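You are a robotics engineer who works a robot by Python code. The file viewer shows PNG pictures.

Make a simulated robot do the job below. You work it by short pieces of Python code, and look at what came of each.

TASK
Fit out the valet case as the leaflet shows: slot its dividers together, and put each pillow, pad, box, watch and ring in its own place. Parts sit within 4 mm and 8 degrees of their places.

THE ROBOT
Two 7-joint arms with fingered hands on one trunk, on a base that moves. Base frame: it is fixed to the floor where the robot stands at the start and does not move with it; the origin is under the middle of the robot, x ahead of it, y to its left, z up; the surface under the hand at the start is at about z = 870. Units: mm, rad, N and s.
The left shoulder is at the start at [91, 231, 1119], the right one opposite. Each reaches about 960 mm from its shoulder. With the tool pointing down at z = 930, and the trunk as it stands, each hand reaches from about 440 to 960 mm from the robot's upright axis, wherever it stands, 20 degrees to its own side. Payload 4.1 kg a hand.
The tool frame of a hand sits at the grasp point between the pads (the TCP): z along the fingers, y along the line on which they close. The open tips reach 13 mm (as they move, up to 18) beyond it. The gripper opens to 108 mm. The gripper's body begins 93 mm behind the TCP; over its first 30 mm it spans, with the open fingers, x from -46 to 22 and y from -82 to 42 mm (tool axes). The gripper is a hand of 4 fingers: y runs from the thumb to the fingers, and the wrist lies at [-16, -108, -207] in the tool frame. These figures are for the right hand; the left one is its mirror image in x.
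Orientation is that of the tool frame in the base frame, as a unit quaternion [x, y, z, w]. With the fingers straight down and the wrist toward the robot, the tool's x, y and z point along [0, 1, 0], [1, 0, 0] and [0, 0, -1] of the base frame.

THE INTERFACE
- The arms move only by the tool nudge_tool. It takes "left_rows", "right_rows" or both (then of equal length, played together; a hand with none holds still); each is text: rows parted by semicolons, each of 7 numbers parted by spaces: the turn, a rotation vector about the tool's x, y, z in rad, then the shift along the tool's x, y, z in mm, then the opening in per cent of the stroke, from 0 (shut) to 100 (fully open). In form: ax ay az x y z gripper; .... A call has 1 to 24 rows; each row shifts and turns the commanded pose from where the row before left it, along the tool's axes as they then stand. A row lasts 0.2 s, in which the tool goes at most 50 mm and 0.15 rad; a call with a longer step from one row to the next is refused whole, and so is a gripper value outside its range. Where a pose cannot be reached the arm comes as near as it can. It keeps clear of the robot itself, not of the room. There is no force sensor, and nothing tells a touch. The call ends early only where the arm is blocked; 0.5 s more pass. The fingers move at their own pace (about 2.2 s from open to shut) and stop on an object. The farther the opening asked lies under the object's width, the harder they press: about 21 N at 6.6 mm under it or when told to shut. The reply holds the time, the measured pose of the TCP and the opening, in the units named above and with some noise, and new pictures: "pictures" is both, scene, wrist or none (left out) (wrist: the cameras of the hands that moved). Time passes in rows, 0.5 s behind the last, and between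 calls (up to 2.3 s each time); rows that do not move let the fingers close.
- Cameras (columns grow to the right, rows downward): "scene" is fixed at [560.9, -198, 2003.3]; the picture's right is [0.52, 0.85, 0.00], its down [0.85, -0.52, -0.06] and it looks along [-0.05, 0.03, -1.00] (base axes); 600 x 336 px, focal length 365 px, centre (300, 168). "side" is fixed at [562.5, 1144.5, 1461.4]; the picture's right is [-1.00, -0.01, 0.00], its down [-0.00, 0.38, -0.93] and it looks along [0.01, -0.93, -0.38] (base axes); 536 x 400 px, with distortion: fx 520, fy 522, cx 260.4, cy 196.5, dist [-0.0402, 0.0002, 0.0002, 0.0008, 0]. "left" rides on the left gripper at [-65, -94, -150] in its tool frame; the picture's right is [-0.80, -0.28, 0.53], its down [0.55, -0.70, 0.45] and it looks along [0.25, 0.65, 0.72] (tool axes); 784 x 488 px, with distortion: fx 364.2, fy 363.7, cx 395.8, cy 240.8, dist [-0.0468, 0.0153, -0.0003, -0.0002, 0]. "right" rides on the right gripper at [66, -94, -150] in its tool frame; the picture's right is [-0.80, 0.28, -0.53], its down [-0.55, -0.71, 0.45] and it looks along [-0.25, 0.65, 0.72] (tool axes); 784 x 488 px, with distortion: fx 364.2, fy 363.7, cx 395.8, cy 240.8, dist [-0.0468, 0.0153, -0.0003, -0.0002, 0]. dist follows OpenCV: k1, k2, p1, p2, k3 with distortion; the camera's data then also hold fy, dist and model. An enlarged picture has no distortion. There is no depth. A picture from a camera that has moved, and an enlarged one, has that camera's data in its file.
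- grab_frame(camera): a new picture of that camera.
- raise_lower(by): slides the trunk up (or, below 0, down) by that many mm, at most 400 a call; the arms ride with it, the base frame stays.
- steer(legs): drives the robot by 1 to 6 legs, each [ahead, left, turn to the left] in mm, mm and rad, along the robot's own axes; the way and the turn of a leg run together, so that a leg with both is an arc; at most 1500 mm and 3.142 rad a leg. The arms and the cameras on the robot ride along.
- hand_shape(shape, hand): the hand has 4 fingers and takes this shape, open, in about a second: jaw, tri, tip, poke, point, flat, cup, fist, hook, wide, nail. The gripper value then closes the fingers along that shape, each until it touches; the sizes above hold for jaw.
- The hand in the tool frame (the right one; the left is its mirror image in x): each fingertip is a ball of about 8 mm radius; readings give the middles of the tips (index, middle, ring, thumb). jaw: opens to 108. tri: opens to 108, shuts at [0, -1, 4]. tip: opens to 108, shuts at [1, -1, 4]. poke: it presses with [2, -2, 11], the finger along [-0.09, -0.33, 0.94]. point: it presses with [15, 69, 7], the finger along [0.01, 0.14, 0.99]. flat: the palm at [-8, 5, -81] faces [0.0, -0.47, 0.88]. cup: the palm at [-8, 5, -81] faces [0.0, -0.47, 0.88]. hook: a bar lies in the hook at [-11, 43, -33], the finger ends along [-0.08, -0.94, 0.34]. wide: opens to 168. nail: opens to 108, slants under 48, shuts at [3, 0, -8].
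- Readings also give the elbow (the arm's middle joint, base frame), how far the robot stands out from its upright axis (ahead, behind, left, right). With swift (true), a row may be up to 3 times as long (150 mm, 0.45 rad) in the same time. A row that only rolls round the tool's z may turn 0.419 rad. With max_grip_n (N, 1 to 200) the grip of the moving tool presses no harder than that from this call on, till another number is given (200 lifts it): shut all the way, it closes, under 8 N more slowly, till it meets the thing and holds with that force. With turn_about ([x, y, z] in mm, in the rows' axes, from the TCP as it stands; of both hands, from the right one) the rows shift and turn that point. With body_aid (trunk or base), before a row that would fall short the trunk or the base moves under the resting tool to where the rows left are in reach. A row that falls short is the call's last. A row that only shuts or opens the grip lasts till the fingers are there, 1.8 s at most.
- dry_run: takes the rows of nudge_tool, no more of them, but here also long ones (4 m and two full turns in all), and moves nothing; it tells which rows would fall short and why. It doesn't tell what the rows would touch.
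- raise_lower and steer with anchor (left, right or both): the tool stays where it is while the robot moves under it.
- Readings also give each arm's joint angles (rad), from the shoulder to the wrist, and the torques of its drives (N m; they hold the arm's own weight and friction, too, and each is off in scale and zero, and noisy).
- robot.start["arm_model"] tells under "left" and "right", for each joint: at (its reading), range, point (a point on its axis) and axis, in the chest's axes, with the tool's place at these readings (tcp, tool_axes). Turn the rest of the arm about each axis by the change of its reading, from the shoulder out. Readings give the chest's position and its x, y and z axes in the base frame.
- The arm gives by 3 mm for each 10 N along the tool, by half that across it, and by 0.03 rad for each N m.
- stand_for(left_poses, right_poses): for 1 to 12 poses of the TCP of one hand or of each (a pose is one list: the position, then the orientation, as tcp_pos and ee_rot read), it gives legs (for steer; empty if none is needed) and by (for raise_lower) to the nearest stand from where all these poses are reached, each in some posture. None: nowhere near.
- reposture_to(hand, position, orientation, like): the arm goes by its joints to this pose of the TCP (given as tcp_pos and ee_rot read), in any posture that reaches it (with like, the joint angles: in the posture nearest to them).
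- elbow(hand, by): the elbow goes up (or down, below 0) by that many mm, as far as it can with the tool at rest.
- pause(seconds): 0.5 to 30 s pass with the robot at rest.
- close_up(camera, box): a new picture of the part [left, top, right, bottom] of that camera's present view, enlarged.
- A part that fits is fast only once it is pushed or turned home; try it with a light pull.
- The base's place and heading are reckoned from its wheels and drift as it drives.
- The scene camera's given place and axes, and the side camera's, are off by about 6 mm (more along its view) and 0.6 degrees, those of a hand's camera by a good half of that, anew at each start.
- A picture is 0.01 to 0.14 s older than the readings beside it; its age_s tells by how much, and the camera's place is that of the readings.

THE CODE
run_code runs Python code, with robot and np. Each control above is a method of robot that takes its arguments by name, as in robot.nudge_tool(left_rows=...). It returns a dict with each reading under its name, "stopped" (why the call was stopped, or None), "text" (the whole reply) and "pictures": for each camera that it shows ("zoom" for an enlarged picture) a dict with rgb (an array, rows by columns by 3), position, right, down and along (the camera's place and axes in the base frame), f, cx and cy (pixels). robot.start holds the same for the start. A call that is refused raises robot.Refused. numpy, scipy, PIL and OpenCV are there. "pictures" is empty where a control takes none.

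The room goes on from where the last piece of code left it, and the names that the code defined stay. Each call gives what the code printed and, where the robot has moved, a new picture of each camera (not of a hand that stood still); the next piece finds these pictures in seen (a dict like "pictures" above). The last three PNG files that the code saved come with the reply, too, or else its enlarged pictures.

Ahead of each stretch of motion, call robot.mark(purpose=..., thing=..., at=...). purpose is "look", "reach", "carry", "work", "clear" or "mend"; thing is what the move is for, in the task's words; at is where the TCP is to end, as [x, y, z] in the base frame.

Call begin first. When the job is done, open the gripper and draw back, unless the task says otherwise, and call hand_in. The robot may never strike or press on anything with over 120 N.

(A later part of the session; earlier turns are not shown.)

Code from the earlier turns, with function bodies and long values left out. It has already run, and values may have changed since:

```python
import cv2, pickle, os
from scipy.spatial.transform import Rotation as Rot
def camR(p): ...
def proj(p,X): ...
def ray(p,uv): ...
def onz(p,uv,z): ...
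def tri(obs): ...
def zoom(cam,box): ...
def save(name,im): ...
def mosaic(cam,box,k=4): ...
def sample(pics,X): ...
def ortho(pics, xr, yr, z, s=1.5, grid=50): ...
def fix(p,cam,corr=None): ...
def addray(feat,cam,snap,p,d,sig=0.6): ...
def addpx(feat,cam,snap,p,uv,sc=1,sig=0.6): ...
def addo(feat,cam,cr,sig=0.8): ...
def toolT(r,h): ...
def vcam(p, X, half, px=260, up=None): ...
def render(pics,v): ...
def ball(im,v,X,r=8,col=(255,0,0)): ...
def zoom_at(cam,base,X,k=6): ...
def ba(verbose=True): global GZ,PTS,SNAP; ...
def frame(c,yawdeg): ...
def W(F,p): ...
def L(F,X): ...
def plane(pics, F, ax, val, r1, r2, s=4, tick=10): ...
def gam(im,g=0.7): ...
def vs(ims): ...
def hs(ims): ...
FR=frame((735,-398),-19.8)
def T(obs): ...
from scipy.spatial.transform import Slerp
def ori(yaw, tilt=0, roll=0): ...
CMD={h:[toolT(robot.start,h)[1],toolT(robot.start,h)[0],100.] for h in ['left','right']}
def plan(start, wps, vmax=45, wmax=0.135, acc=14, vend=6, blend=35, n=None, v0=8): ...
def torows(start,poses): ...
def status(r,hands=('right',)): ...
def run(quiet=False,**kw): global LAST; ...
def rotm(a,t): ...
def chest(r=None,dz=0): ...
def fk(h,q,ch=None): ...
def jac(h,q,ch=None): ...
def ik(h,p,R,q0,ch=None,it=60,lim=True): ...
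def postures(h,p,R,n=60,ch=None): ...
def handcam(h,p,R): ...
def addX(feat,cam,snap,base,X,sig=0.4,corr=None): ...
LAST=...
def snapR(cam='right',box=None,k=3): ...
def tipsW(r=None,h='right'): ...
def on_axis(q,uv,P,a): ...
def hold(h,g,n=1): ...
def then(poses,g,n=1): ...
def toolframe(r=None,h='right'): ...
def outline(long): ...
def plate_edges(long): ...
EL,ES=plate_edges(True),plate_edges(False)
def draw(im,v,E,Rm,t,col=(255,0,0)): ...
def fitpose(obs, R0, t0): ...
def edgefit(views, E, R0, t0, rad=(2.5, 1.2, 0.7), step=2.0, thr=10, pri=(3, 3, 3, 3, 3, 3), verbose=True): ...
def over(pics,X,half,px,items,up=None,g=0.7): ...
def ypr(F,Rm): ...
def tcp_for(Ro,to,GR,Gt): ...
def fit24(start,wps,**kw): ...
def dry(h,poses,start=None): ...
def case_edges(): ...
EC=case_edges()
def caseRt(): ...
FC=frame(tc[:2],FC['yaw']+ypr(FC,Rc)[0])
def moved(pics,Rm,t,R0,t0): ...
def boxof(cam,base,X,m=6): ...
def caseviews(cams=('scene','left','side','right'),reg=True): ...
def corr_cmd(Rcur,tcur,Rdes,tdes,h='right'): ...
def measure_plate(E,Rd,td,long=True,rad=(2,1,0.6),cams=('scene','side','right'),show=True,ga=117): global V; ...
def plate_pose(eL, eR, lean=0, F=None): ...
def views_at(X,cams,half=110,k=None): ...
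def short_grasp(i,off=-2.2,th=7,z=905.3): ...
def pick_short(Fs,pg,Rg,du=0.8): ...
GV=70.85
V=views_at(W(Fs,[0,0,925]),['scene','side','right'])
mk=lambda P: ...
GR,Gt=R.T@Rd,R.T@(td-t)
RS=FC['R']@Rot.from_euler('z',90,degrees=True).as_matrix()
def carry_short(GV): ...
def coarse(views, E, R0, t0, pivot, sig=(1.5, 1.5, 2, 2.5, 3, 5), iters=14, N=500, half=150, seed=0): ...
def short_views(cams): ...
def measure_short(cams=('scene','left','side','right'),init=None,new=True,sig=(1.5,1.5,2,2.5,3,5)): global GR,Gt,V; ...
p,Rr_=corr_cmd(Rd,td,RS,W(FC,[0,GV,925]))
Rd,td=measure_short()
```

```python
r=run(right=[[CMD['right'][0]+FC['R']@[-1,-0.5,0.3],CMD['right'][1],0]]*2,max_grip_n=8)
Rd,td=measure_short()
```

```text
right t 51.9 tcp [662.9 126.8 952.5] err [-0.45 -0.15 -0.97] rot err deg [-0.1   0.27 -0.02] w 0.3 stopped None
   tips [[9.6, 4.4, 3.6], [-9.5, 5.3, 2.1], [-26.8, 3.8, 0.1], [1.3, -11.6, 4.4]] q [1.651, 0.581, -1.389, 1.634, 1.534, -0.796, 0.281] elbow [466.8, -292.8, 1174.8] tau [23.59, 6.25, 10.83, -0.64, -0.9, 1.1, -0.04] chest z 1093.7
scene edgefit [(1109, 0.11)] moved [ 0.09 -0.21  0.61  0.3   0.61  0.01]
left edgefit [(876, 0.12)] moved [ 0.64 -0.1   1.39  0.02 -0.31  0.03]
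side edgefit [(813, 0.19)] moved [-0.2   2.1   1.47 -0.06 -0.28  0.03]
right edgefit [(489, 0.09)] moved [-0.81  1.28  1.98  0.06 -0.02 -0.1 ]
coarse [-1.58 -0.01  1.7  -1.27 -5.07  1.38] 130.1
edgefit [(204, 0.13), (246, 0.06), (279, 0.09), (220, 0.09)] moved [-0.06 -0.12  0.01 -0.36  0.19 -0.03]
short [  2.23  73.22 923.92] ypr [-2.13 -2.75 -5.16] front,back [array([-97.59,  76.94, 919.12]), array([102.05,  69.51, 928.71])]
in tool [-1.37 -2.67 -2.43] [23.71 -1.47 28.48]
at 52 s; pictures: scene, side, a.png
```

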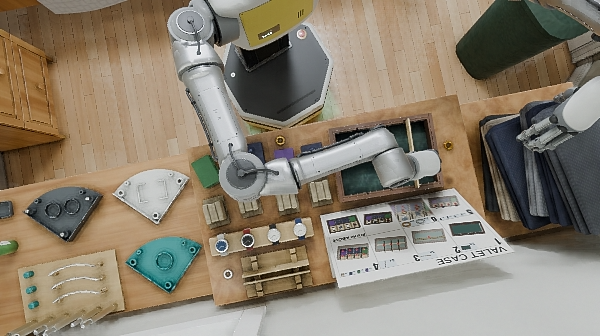

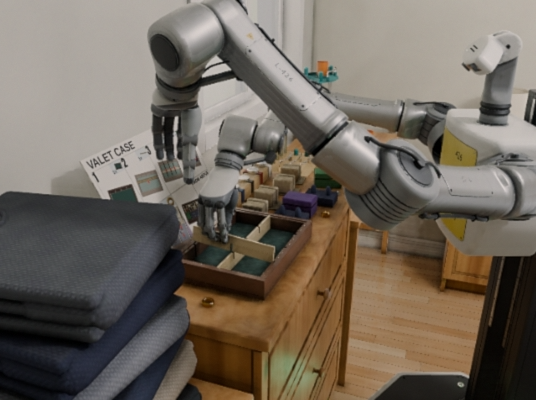

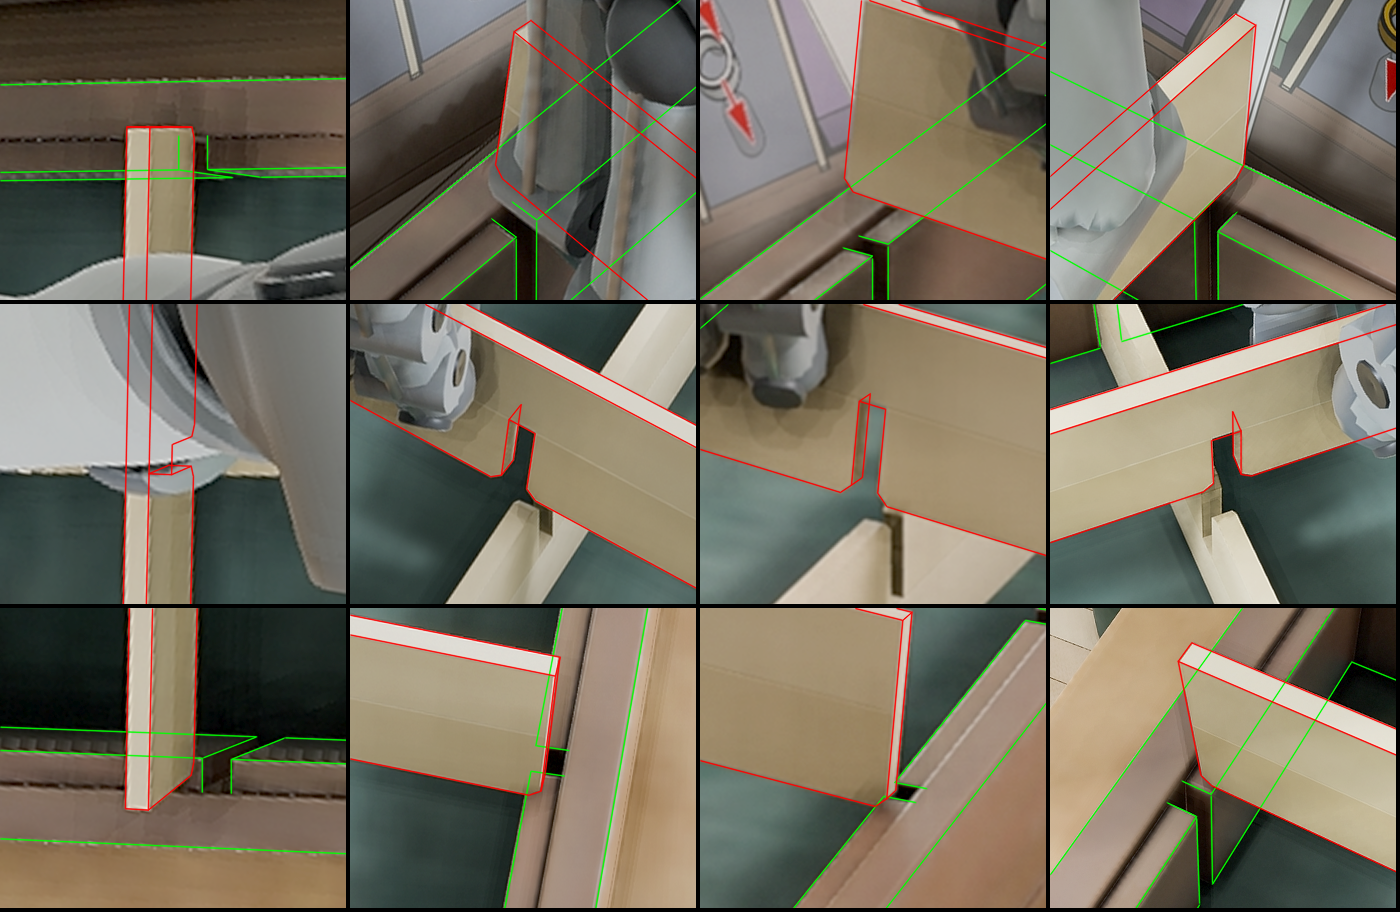

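```python
def short_pose(f,b,lean=0): return plate_pose(f,b,lean)
Rdes,tdes=short_pose([-100,GV-0.3,917],[100,GV,924])
p,Rr_=corr_cmd(Rd,td,Rdes,tdes)
r=run(right=plan(CMD['right'],[(p,Rr_,0,8)],acc=4,vend=1.5,v0=4))
Rd,td=measure_short(sig=(1,1,1.5,2,3,2))
```

```text
right t 53.4 tcp [662.8 128.5 949.6] err [ 0.82 -0.04  0.07] rot err deg [ 0.05  0.11 -0.16] w 0.3 stopped None
   tips [[9.7, 5.4, 5.0], [-9.5, 5.3, 2.1], [-27.7, 5.4, 0.3], [1.0, -10.5, 2.8]] q [1.674, 0.529, -1.377, 1.546, 1.641, -0.892, 0.176] elbow [469.6, -270.1, 1176.4] tau [24.22, 7.37, 10.2, 0.24, -1.0, 1.04, 0.12] chest z 1093.7
scene edgefit [(1086, 0.12)] moved [ 0.1  -0.2   0.56  0.31  0.55  0.01]
left edgefit [(848, 0.14)] moved [ 0.63 -0.19  1.36 -0.02 -0.36  0.03]
side edgefit [(824, 0.2)] moved [-0.19  1.81  1.32 -0.1  -0.3   0.02]
right edgefit [(424, 0.06)] moved [-0.4  -0.27  0.73 -0.02 -0.24 -0.1 ]
coarse [-0.09  0.77 -1.55  0.2   2.3   0.2 ] 120.5
edgefit [(174, 0.1), (241, 0.08), (271, 0.07), (221, 0.05)] moved [ 0.07  0.02  0.04 -0.11  0.04  0.08]
short [  0.43  70.48 920.02] ypr [ 0.2  -1.88  2.17] front,back [array([-99.52,  70.13, 916.75]), array([100.37,  70.83, 923.29])]
in tool [-1.12 -2.47 -0.06] [24.45 -2.45 29.97]
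at 53 s; pictures: scene, right, side, a.png
```

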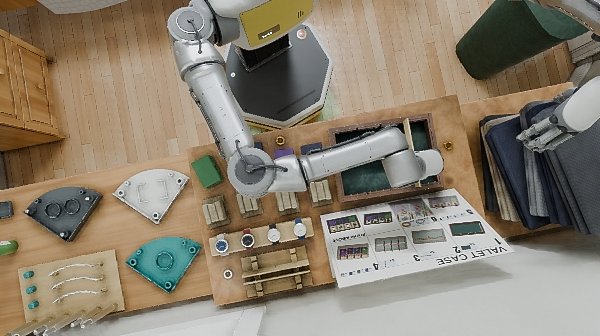

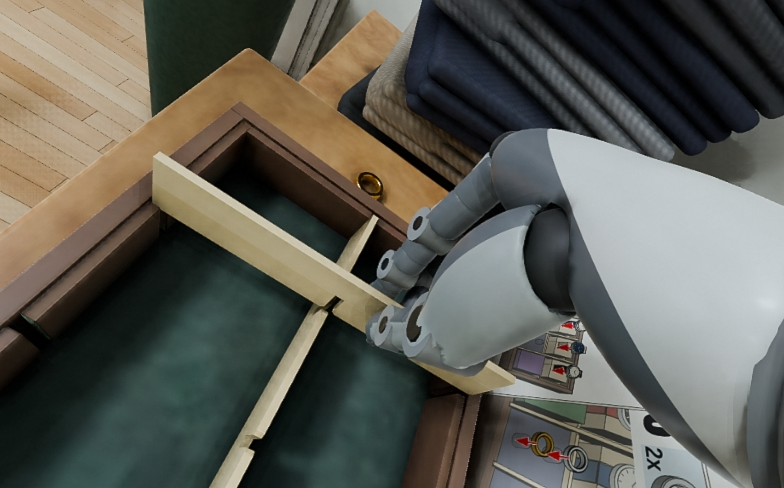

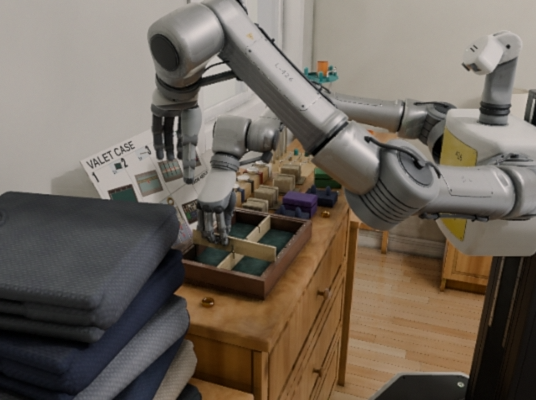

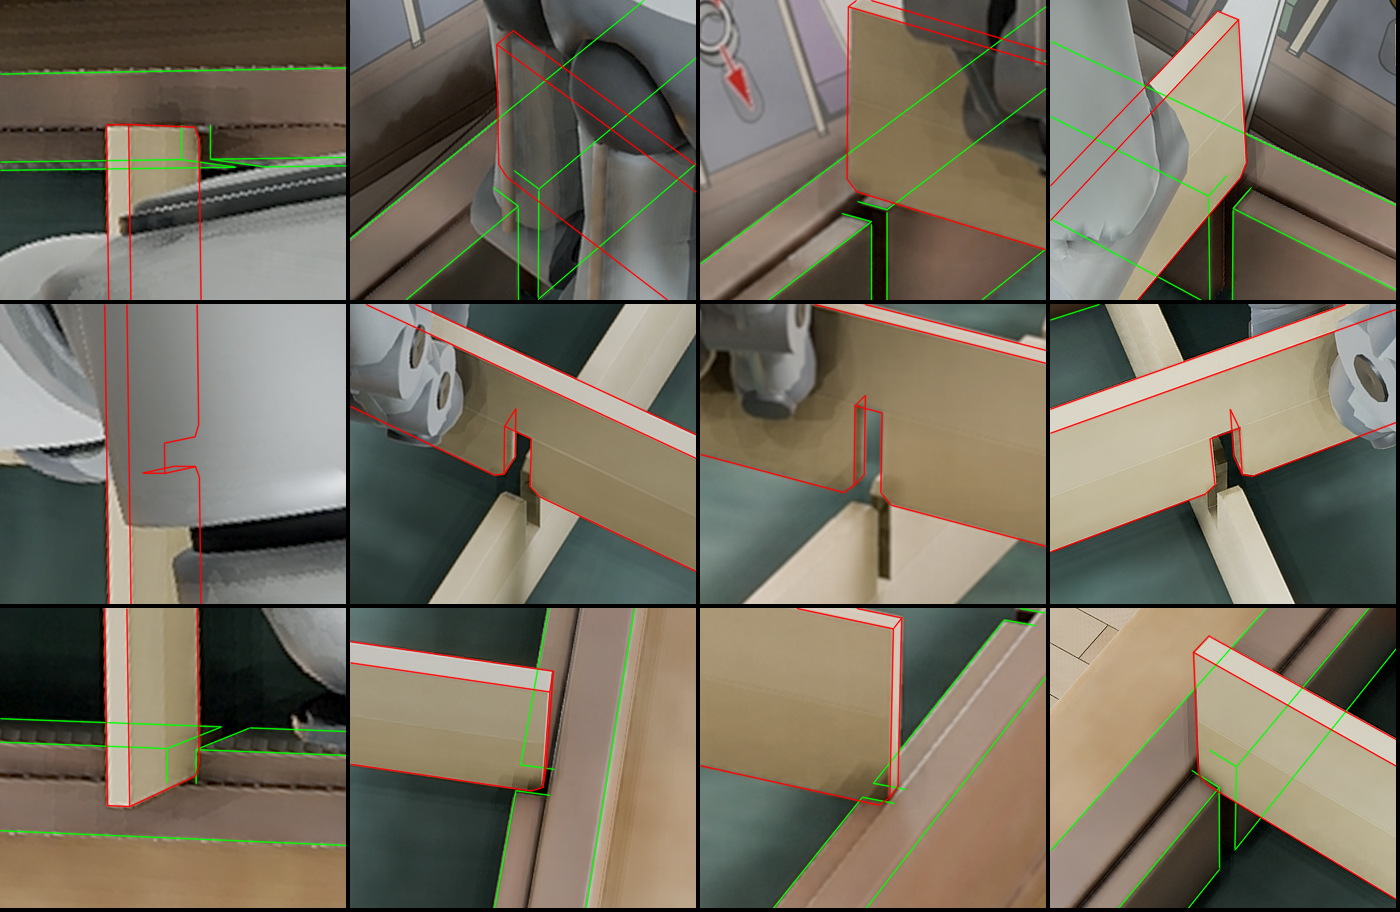

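```python
Rdes,tdes=short_pose([-100,GV,912],[100,GV,913],0.8)
p,Rr_=corr_cmd(Rd,td,Rdes,tdes)
r=run(right=plan(CMD['right'],[(p,Rr_,0,4)],acc=3,vend=2,v0=2))
Rd,td=measure_short(sig=(1,1,2,2.5,2,1.5))
```

```text
right t 54.7 tcp [662.  127.2 941.9] err [-0.19 -0.81  0.48] rot err deg [-0.26  0.04  0.1 ] w 0.3 stopped None
   tips [[8.7, 4.9, 4.0], [-9.5, 5.3, 2.1], [-27.7, 5.4, 0.3], [1.8, -9.6, 3.6]] q [1.648, 0.534, -1.368, 1.546, 1.648, -0.871, 0.166] elbow [468.5, -279.5, 1168.6] tau [23.22, 6.64, 10.82, -0.1, -0.85, 0.94, -0.04] chest z 1093.7
scene edgefit [(1102, 0.12)] moved [ 0.1  -0.25  0.77  0.23  0.51 -0.  ]
left edgefit [(859, 0.12)] moved [ 0.72  0.16  1.5  -0.07 -0.28  0.03]
side edgefit [(797, 0.2)] moved [-0.18  1.63  1.21 -0.13 -0.32 -0.  ]
right edgefit [(438, 0.08)] moved [-0.5   0.46  0.6   0.01 -0.19 -0.05]
coarse [ 0.99  0.04 -0.26  0.46 -0.92  0.04] 118.1
edgefit [(198, 0.14), (244, 0.07), (265, 0.11), (218, 0.12)] moved [ 0.38 -0.16  0.07 -0.34  0.01  0.08]
short [ -0.35  70.84 912.85] ypr [ 0.34 -0.08  0.32] front,back [array([-100.35,   70.25,  912.71]), array([ 99.65,  71.43, 912.98])]
in tool [-1.03 -2.08 -0.79] [24.24 -1.12 29.95]
at 55 s; pictures: scene, right, side, a.png
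```

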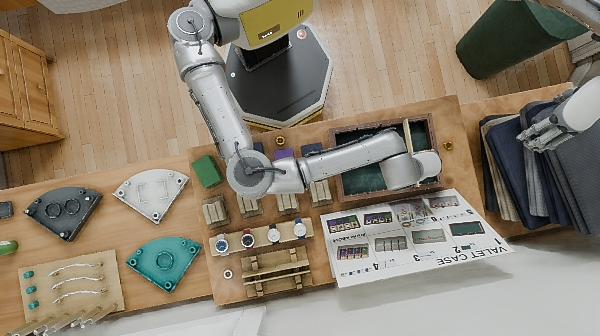

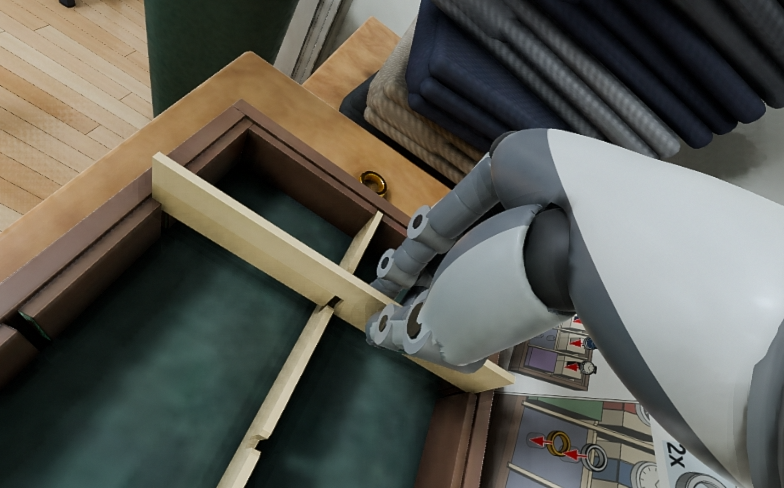

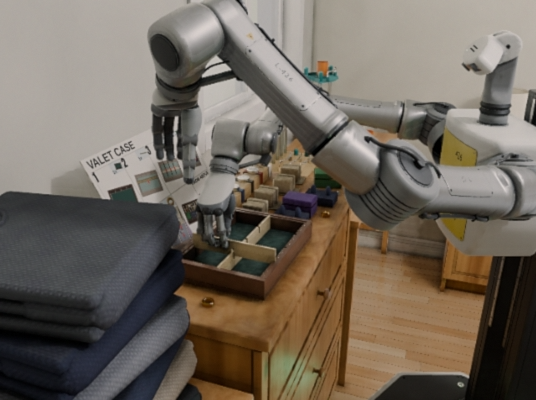

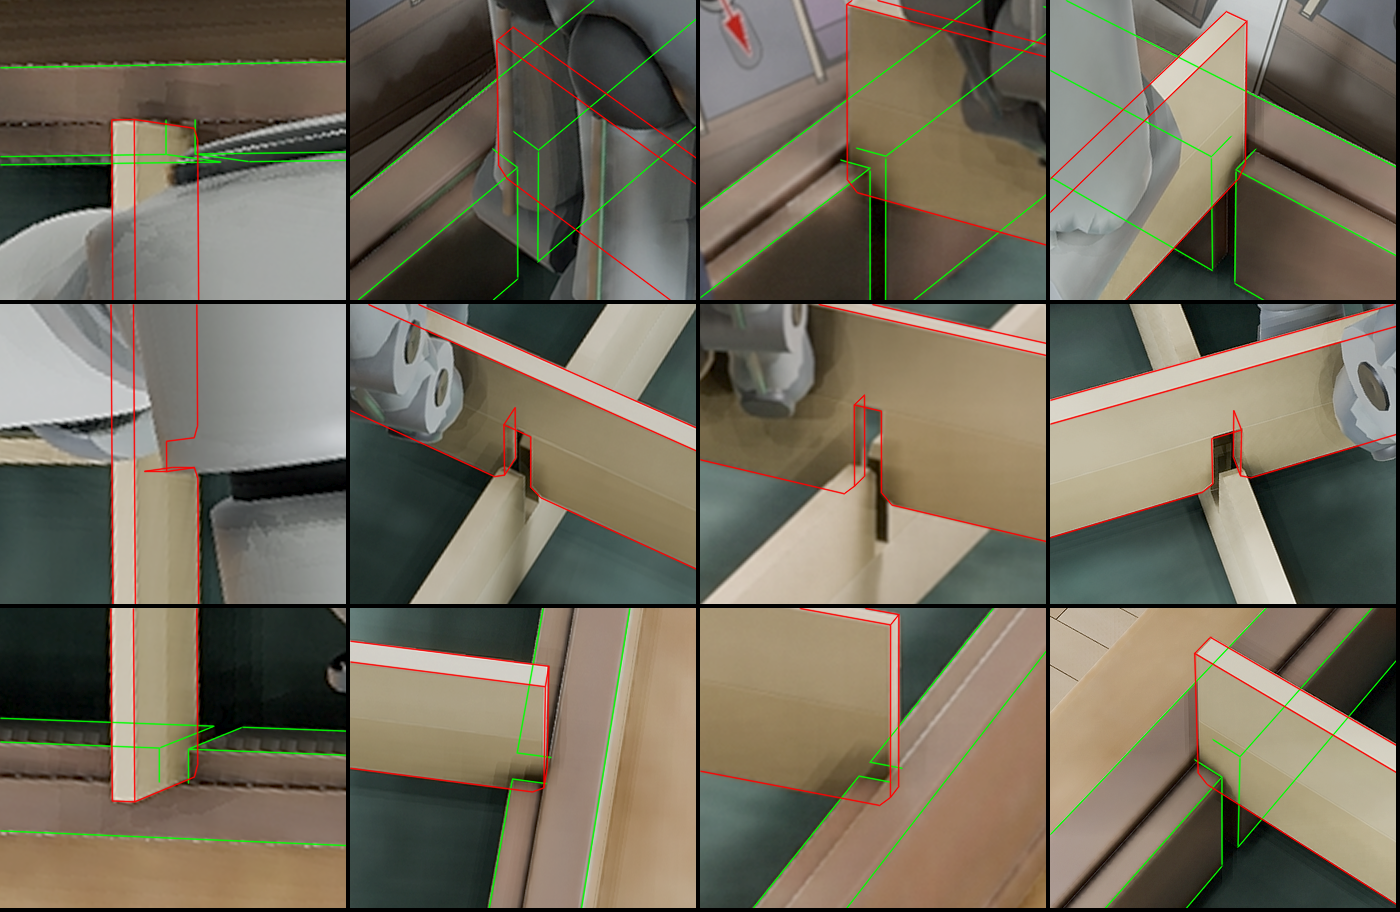

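```python
Rdes,tdes=short_pose([-100,GV,883.8],[100,GV,883.8],0)
p,Rr_=corr_cmd(Rd,td,Rdes,tdes)
r=run(right=plan(CMD['right'],[(p,Rr_,0,6)],acc=3,vend=2,v0=3))
Rd,td=measure_short(sig=(1,1,2,2,1,1))
VR=views_at(W(FR,[-10,10,890]),['scene'])
save('b.png',gam(plane(VR['scene'],FR,'z',912.4,(-75,60),(-150,130),5)))
```

```text
right t 56.4 tcp [661.4 128.6 913.7] err [-1.05  1.02  1.35] rot err deg [-0.14  0.   -0.05] w 0.3 stopped None
   tips [[8.7, 4.9, 4.0], [-10.3, 6.3, 3.2], [-27.7, 5.4, 0.3], [1.8, -9.6, 3.6]] q [1.606, 0.527, -1.391, 1.56, 1.588, -0.831, 0.195] elbow [471.0, -279.4, 1149.9] tau [23.39, 6.79, 10.31, 0.13, -0.9, 0.99, 0.0] chest z 1093.8
scene edgefit [(1121, 0.12)] moved [ 0.1  -0.27  0.84  0.22  0.58  0.  ]
left edgefit [(849, 0.12)] moved [ 0.82  0.14  1.49 -0.03 -0.28  0.04]
side edgefit [(763, 0.18)] moved [-0.15  2.46  1.54 -0.12 -0.19 -0.09]
right edgefit [(447, 0.1)] moved [-0.79 -1.26  1.02  0.2  -0.04 -0.24]
coarse [-1.23 -0.63  0.18 -0.02  0.15  0.25] 102.6
edgefit [(174, 0.25), (208, 0.06), (183, 0.07), (187, 0.14)] moved [ 0.21  0.03  0.02 -0.01  0.11 -0.08]
short [ -0.68  71.04 884.86] ypr [0.07 0.05 0.06] front,back [array([-100.68,   70.93,  884.95]), array([ 99.32,  71.16, 884.77])]
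in tool [-0.82 -2.04 -0.6 ] [23.45 -2.43 29.74]
at 56 s; pictures: scene, right, side, a.png, b.png
```

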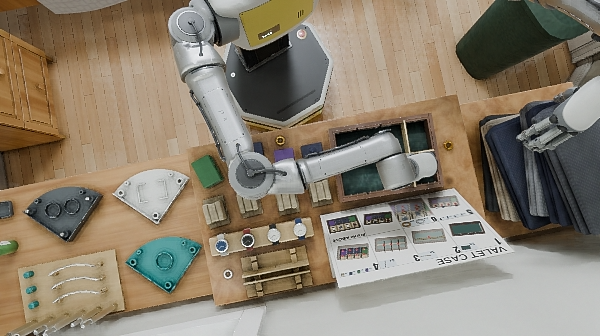

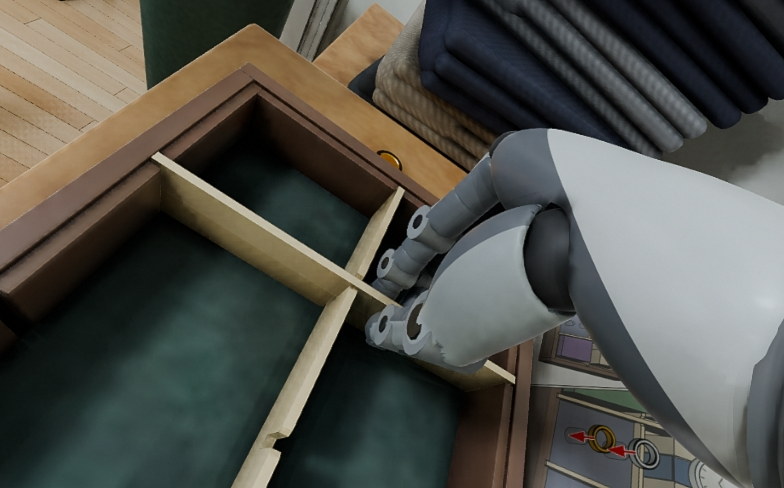

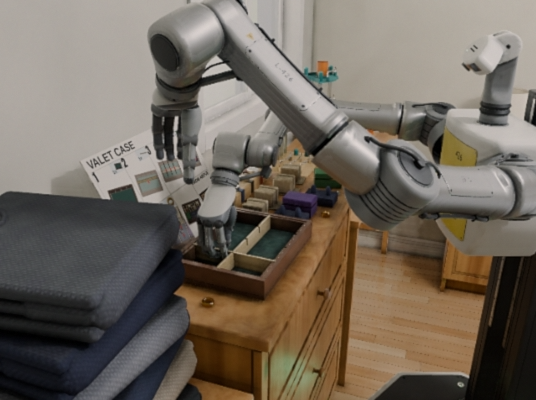

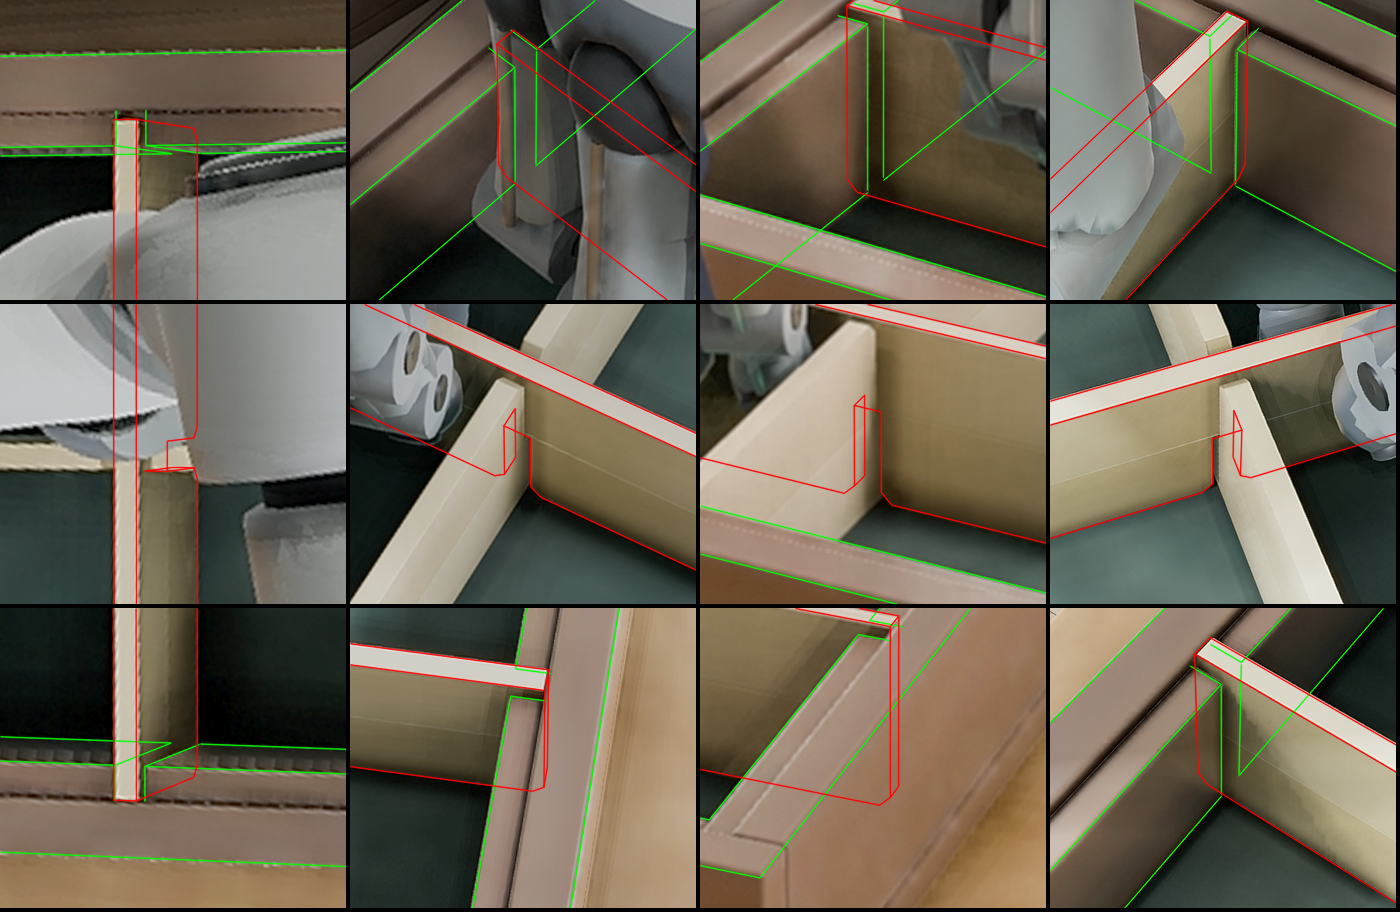

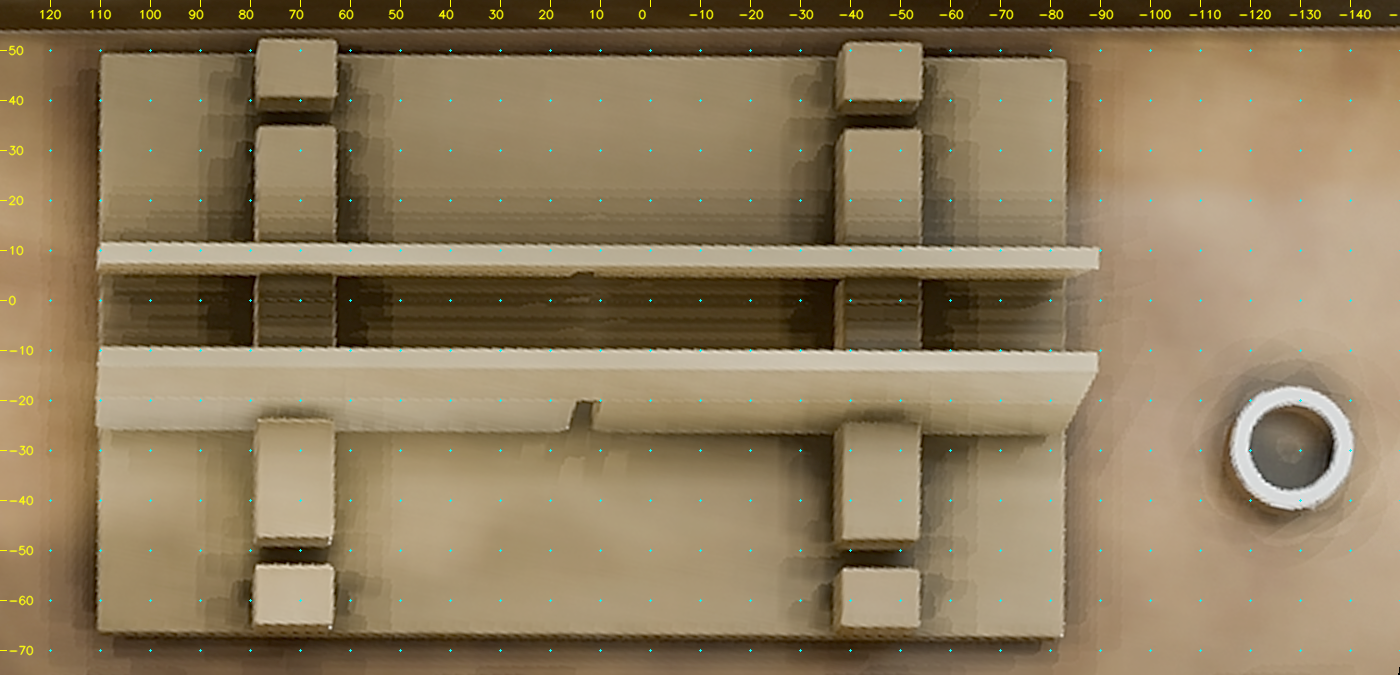

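```python
def to_short(Fs,ph,Rg,pg):
    p0,R0,_=CMD['right']
    robot.mark(purpose='clear',thing='short divider',at=(p0+[0,0,60]).tolist())
    run(right=[[p0,R0,9]],quiet=True)
    robot.mark(purpose='reach',thing='short divider',at=pg.tolist())
    sl=Slerp([0,1],Rot.from_matrix([R0,Rg]))
    pr=fit24(CMD['right'],[(p0+[0,0,62],R0,9,22),(W(FR,[-200,100,990]),sl(0.6).as_matrix(),9,44),(ph+[0,0,32],Rg,9,36),(ph,Rg,9,11)],acc=9,vend=2,v0=6,blend=[30,70,22])
    d=dry('right',pr); print(len(pr),d); assert 'every row' in d
    run(right=pr); print(L(Fs,tipsW()))
    S8,M8=snapR('right',[150,150,650,488],3)
    save('a.png',gam(plane(fix(M8,'right'),Fs,'z',912.4,(-25,50),(-110,110),6)))
Fs=frame(W(FR,[-11.8,10.5,0])[:2],FR['yaw']-0.3); Rg=ori(Fs['yaw']+1,7)
ph=W(Fs,[-2.2,-26,927]); pg=W(Fs,[-7,-26,905.3])
to_short(Fs,ph,Rg,pg)
```

```text
23 every row is in reach
right t 63.3 tcp [ 717.5 -408.   926.4] err [ 1.05 -0.22 -0.6 ] rot err deg [-0.06  0.02  0.17] w 8.7 stopped None
   tips [[9.3, 12.1, 5.1], [-9.9, 12.1, 5.0], [-28.9, 12.8, 0.1], [-0.1, -13.8, 3.0]] q [1.374, 1.393, -1.515, 1.904, 0.848, -1.035, 1.45] elbow [291.3, -556.6, 1170.0] tau [18.67, 6.83, 10.38, -0.45, -1.22, 0.25, 0.07] chest z 1095.0
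[[ 11.3  -16.29 922.8 ]
 [ 11.68 -35.49 922.92]
 [ 12.16 -54.48 927.89]
 [-14.47 -26.22 921.74]]
at 63 s; pictures: scene, right, side, a.png
```

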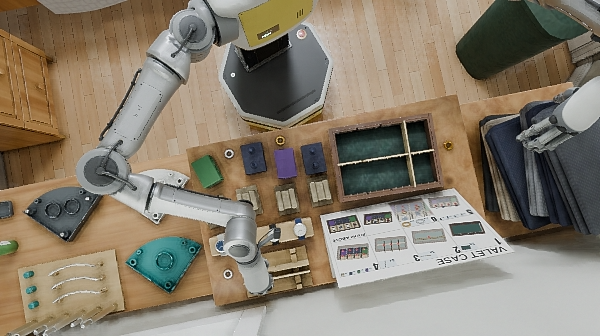

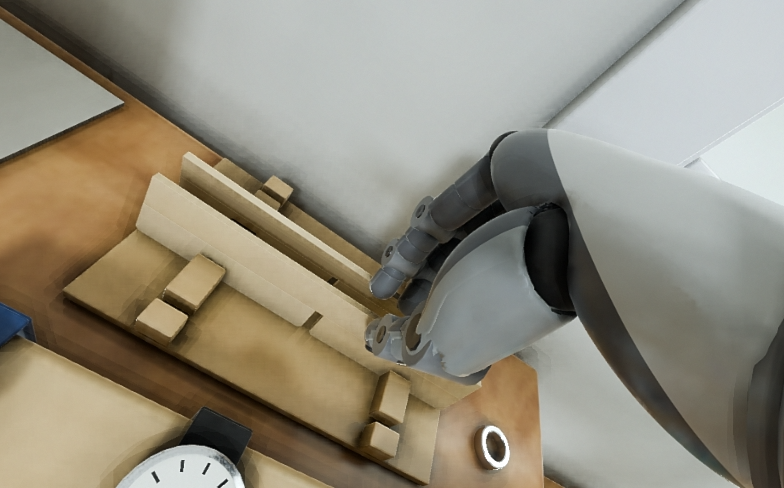

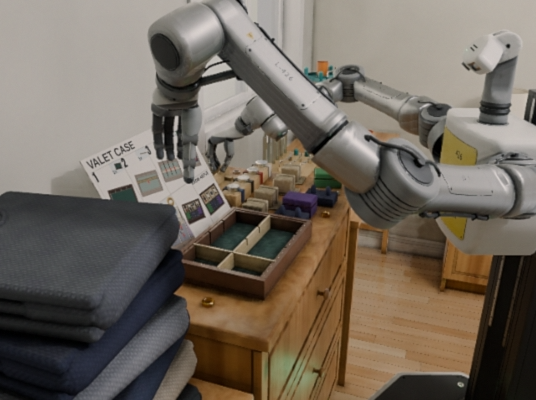

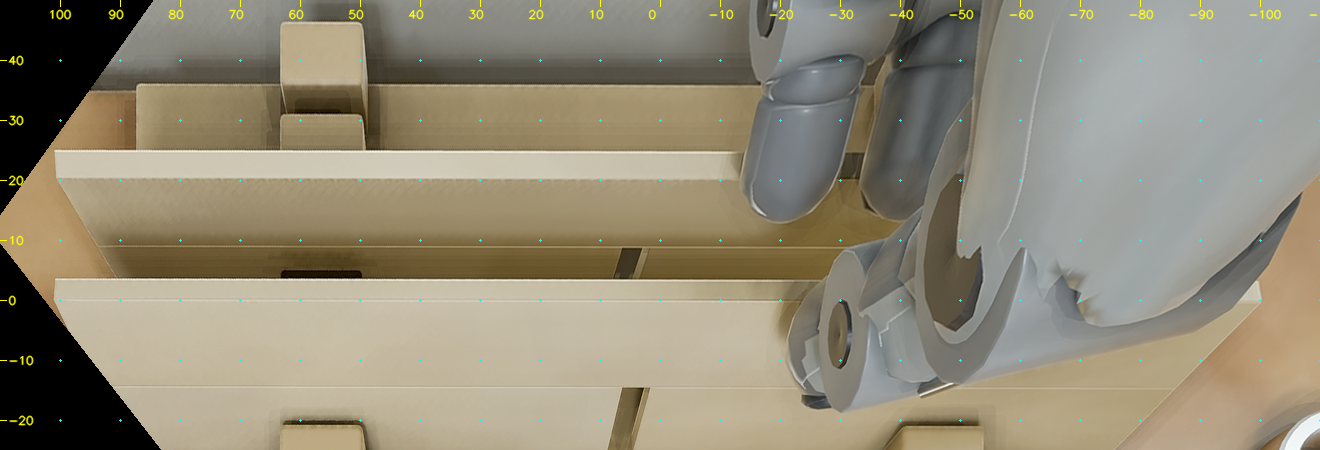

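```python
def lift_short(Fs,pg,Rg,GV):
    robot.mark(purpose='carry',thing='short divider',at=W(FC,[26,GV,913]).tolist())
    run(right=plan(CMD['right'],[(pg+Fs['R']@[-3,0,44],Rg,0,10)],acc=3,vend=4,v0=3))
    global V,GR,Gt
    V=views_at(toolT(LAST,'right')[1],['scene','side','right'],130)
    R,t=toolT(LAST,'right'); Rd=toolframe()['R']; td=t+Rd@[-1.5,25,-29]
    vw=[(V['scene'],lambda P:P[:,1]>5),(V['side'],lambda P:(P[:,1]<60)&((P[:,1]>0)|(P[:,2]<5))),(V['right'],lambda P:(P[:,1]>-3)|(P[:,1]<-85))]
    Rd,td=coarse(vw,ES,Rd,td,(0,-25,23),(1.5,1.5,2,2.5,3,3)); Rd,td=edgefit(vw,ES,Rd,td,rad=(1.5,1,0.6))
    GR,Gt=R.T@Rd,R.T@(td-t); print('in tool',ypr(toolframe(),Rd),Gt,'tips',(tipsW()-td)@Rd)
    it=[(ES,Rd,td,(255,0,0))]
    save('a.png',vs([over(V['scene'],td,(125,60),1200,it,up=FR['R'][:,0]),hs([over(V['side'],td,(70,55),596,it),over(V['right'],td,(120,90),596,it)])]))
pg=W(Fs,[-6,-26.5,905])
pr=plan(CMD['right'],[(W(Fs,[-1.7,-26.5,914.5]),Rg,9,7),(pg,Rg,9,5)],acc=4,vend=2,v0=4,blend=3)
r=run(right=then(pr,0),max_grip_n=9)
GV=0.0
lift_short(Fs,pg,Rg,GV)
```

```text
right t 65.5 tcp [ 712.4 -407.4  907.1] err [-0.31 -0.45  2.1 ] rot err deg [-0.27 -0.27  0.01] w 0.0 stopped None
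   tips [[9.1, 6.3, 3.8], [-9.5, 6.2, 3.9], [-27.8, 6.5, 0.3], [1.3, -11.2, 3.7]] q [1.333, 1.386, -1.518, 1.911, 0.794, -1.023, 1.489] elbow [289.6, -558.7, 1161.2] tau [16.98, 6.9, 9.75, -0.14, -1.02, 0.38, -0.01] chest z 1094.5
right t 67.3 tcp [ 710.1 -407.1  949.7] err [ 0.2  -1.18  0.7 ] rot err deg [-0.05  0.02  0.01] w 0.0 stopped None
   tips [[9.0, 5.2, 4.5], [-10.3, 6.8, 2.8], [-27.8, 4.9, 1.1], [0.7, -9.0, 3.3]] q [1.426, 1.421, -1.52, 1.937, 0.895, -1.063, 1.433] elbow [285.6, -559.6, 1182.1] tau [17.48, 6.33, 10.6, -0.24, -1.37, 0.41, -0.02] chest z 1092.5
coarse [ 1.33  2.75 -0.31  0.22  7.9  -3.08] 51.4
edgefit [(107, 0.06), (47, 0.63), (176, 0.24)] moved [-0.16 -0.03  0.8   0.51  0.15  0.41]
in tool [-2.88  0.27  8.09] [27.8  -2.03 28.27] tips [[  4.72 -18.3   24.77]
 [  7.01 -37.49  26.9 ]
 [  5.75 -55.06  28.53]
 [ -9.08 -27.3   24.06]]
at 67 s; pictures: scene, right, side, a.png
```

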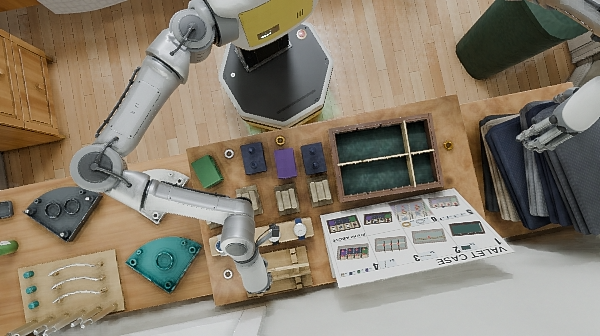

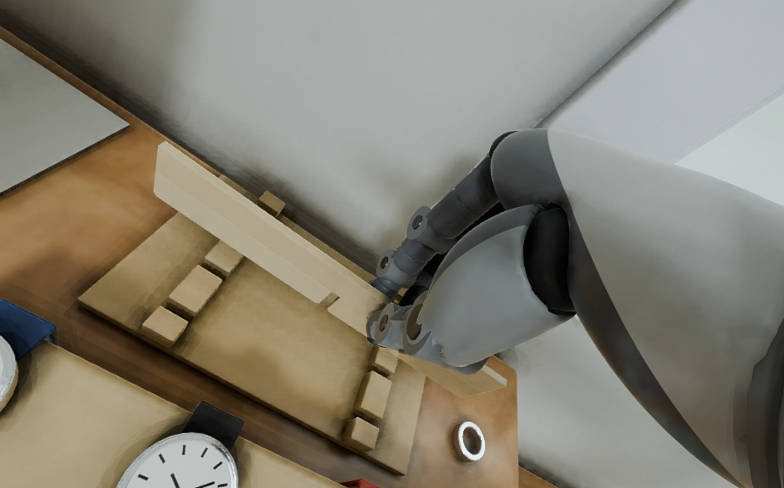

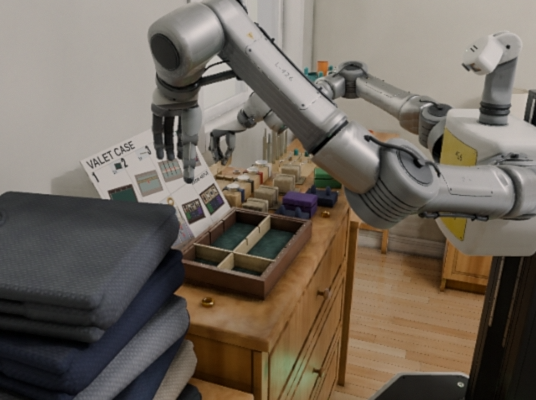

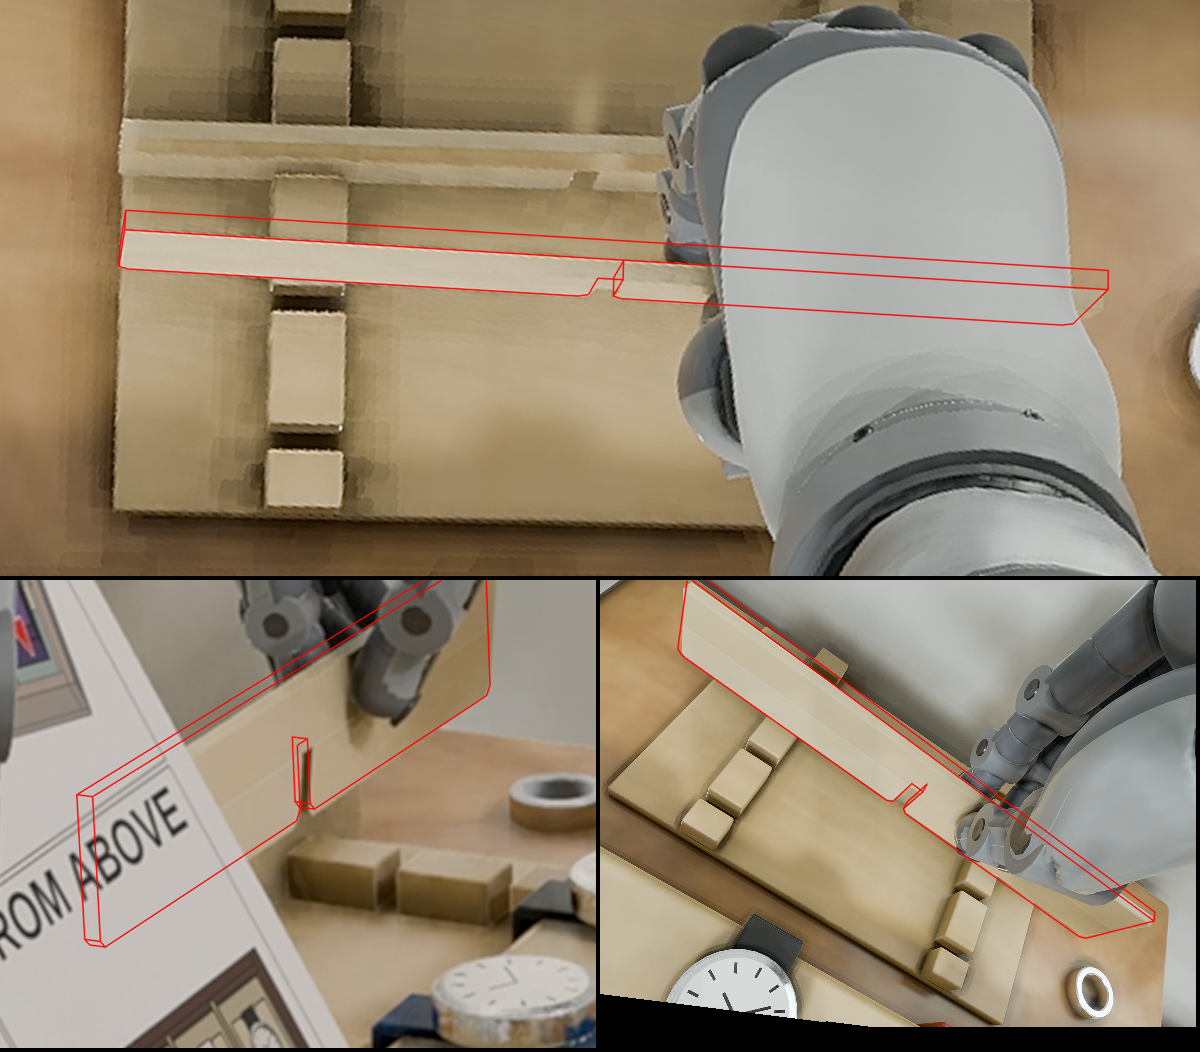

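```python
def refit_rack(y0=-2.5):
    global GR,Gt
    R,t=toolT(LAST,'right'); Rd=toolframe()['R']@Rot.from_euler('z',y0,degrees=True).as_matrix(); td=t+Rd@[-2,26,-29]
    vw=[(V['scene'],lambda P:P[:,1]>5),(V['side'],lambda P:(P[:,1]<50)&((P[:,1]>-3)|(P[:,2]<5))),(V['right'],lambda P:(P[:,1]>-3)|(P[:,1]<-85))]
    Rd,td=coarse(vw,ES,Rd,td,(0,-25,23),(1,1.5,1.5,1.5,1.0,1.5)); Rd,td=edgefit(vw,ES,Rd,td,rad=(1.5,1,0.6))
    GR,Gt=R.T@Rd,R.T@(td-t); print('in tool',ypr(toolframe(),Rd),Gt,'tips',(tipsW()-td)@Rd)
    it=[(ES,Rd,td,(255,0,0))]
    save('b.png',vs([over(V['scene'],td,(125,40),1200,it,up=FR['R'][:,0]),hs([over(V['side'],td,(70,55),596,it),over(V['right'],td,(120,90),596,it)])]))
refit_rack()
assert abs(ypr(toolframe(),toolT(LAST,'right')[0]@GR)[2])<5
carry_short(GV)
Rd,td=measure_short(sig=(1.5,1.5,2,2,3,3))
```

```text
coarse [-0.45  1.7  -0.22 -0.37  1.61 -0.38] 50.5
edgefit [(110, 0.28), (68, 0.61), (199, 0.15)] moved [ 0.6   0.13  0.52  1.24 -1.77  1.19]
in tool [-2.31  0.74  0.93] [27.97 -1.14 28.93] tips [[  6.7  -18.38  24.78]
 [  9.05 -37.58  26.77]
 [  7.82 -55.12  28.67]
 [ -7.17 -27.23  25.87]]
21 every row is in reach
right t 72.7 tcp [639.1  59.5 957.4] err [ 1.74 -0.73  1.08] rot err deg [ 0.03 -0.12 -0.02] w 0.0 stopped None
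   tips [[9.0, 5.2, 4.5], [-10.7, 5.6, 3.9], [-26.7, 5.1, -0.2], [0.7, -9.0, 3.3]] q [1.642, 0.749, -1.4, 1.808, 1.587, -0.806, 0.22] elbow [452.2, -354.1, 1187.3] tau [22.99, 5.06, 10.93, -0.77, -1.01, 1.05, 0.04] chest z 1095.4
scene edgefit [(1188, 0.12)] moved [ 0.13 -0.28  0.78  0.28  0.6   0.05]
left edgefit [(945, 0.14)] moved [ 0.04  0.88  1.75 -0.08 -0.27  0.07]
side edgefit [(857, 0.18)] moved [-0.27  2.15  1.55 -0.06 -0.22 -0.05]
right edgefit [(586, 0.1)] moved [-0.83 -0.95  0.64 -0.25 -0.04 -0.  ]
coarse [ 0.27  0.04 -1.52 -2.63  0.41 -0.87] 137.6
edgefit [(209, 0.19), (259, 0.05), (282, 0.09), (220, 0.14)] moved [-0.06 -0.03 -0.   -0.3   0.24 -0.05]
short [  2.94   0.46 925.39] ypr [-0.9  -2.67  0.53] front,back [array([-96.94,   2.02, 920.72]), array([102.82,  -1.11, 930.05])]
in tool [-3.15 -1.85  1.54] [27.   -0.81 31.6 ]
at 73 s; pictures: scene, right, side, b.png, a.png
```

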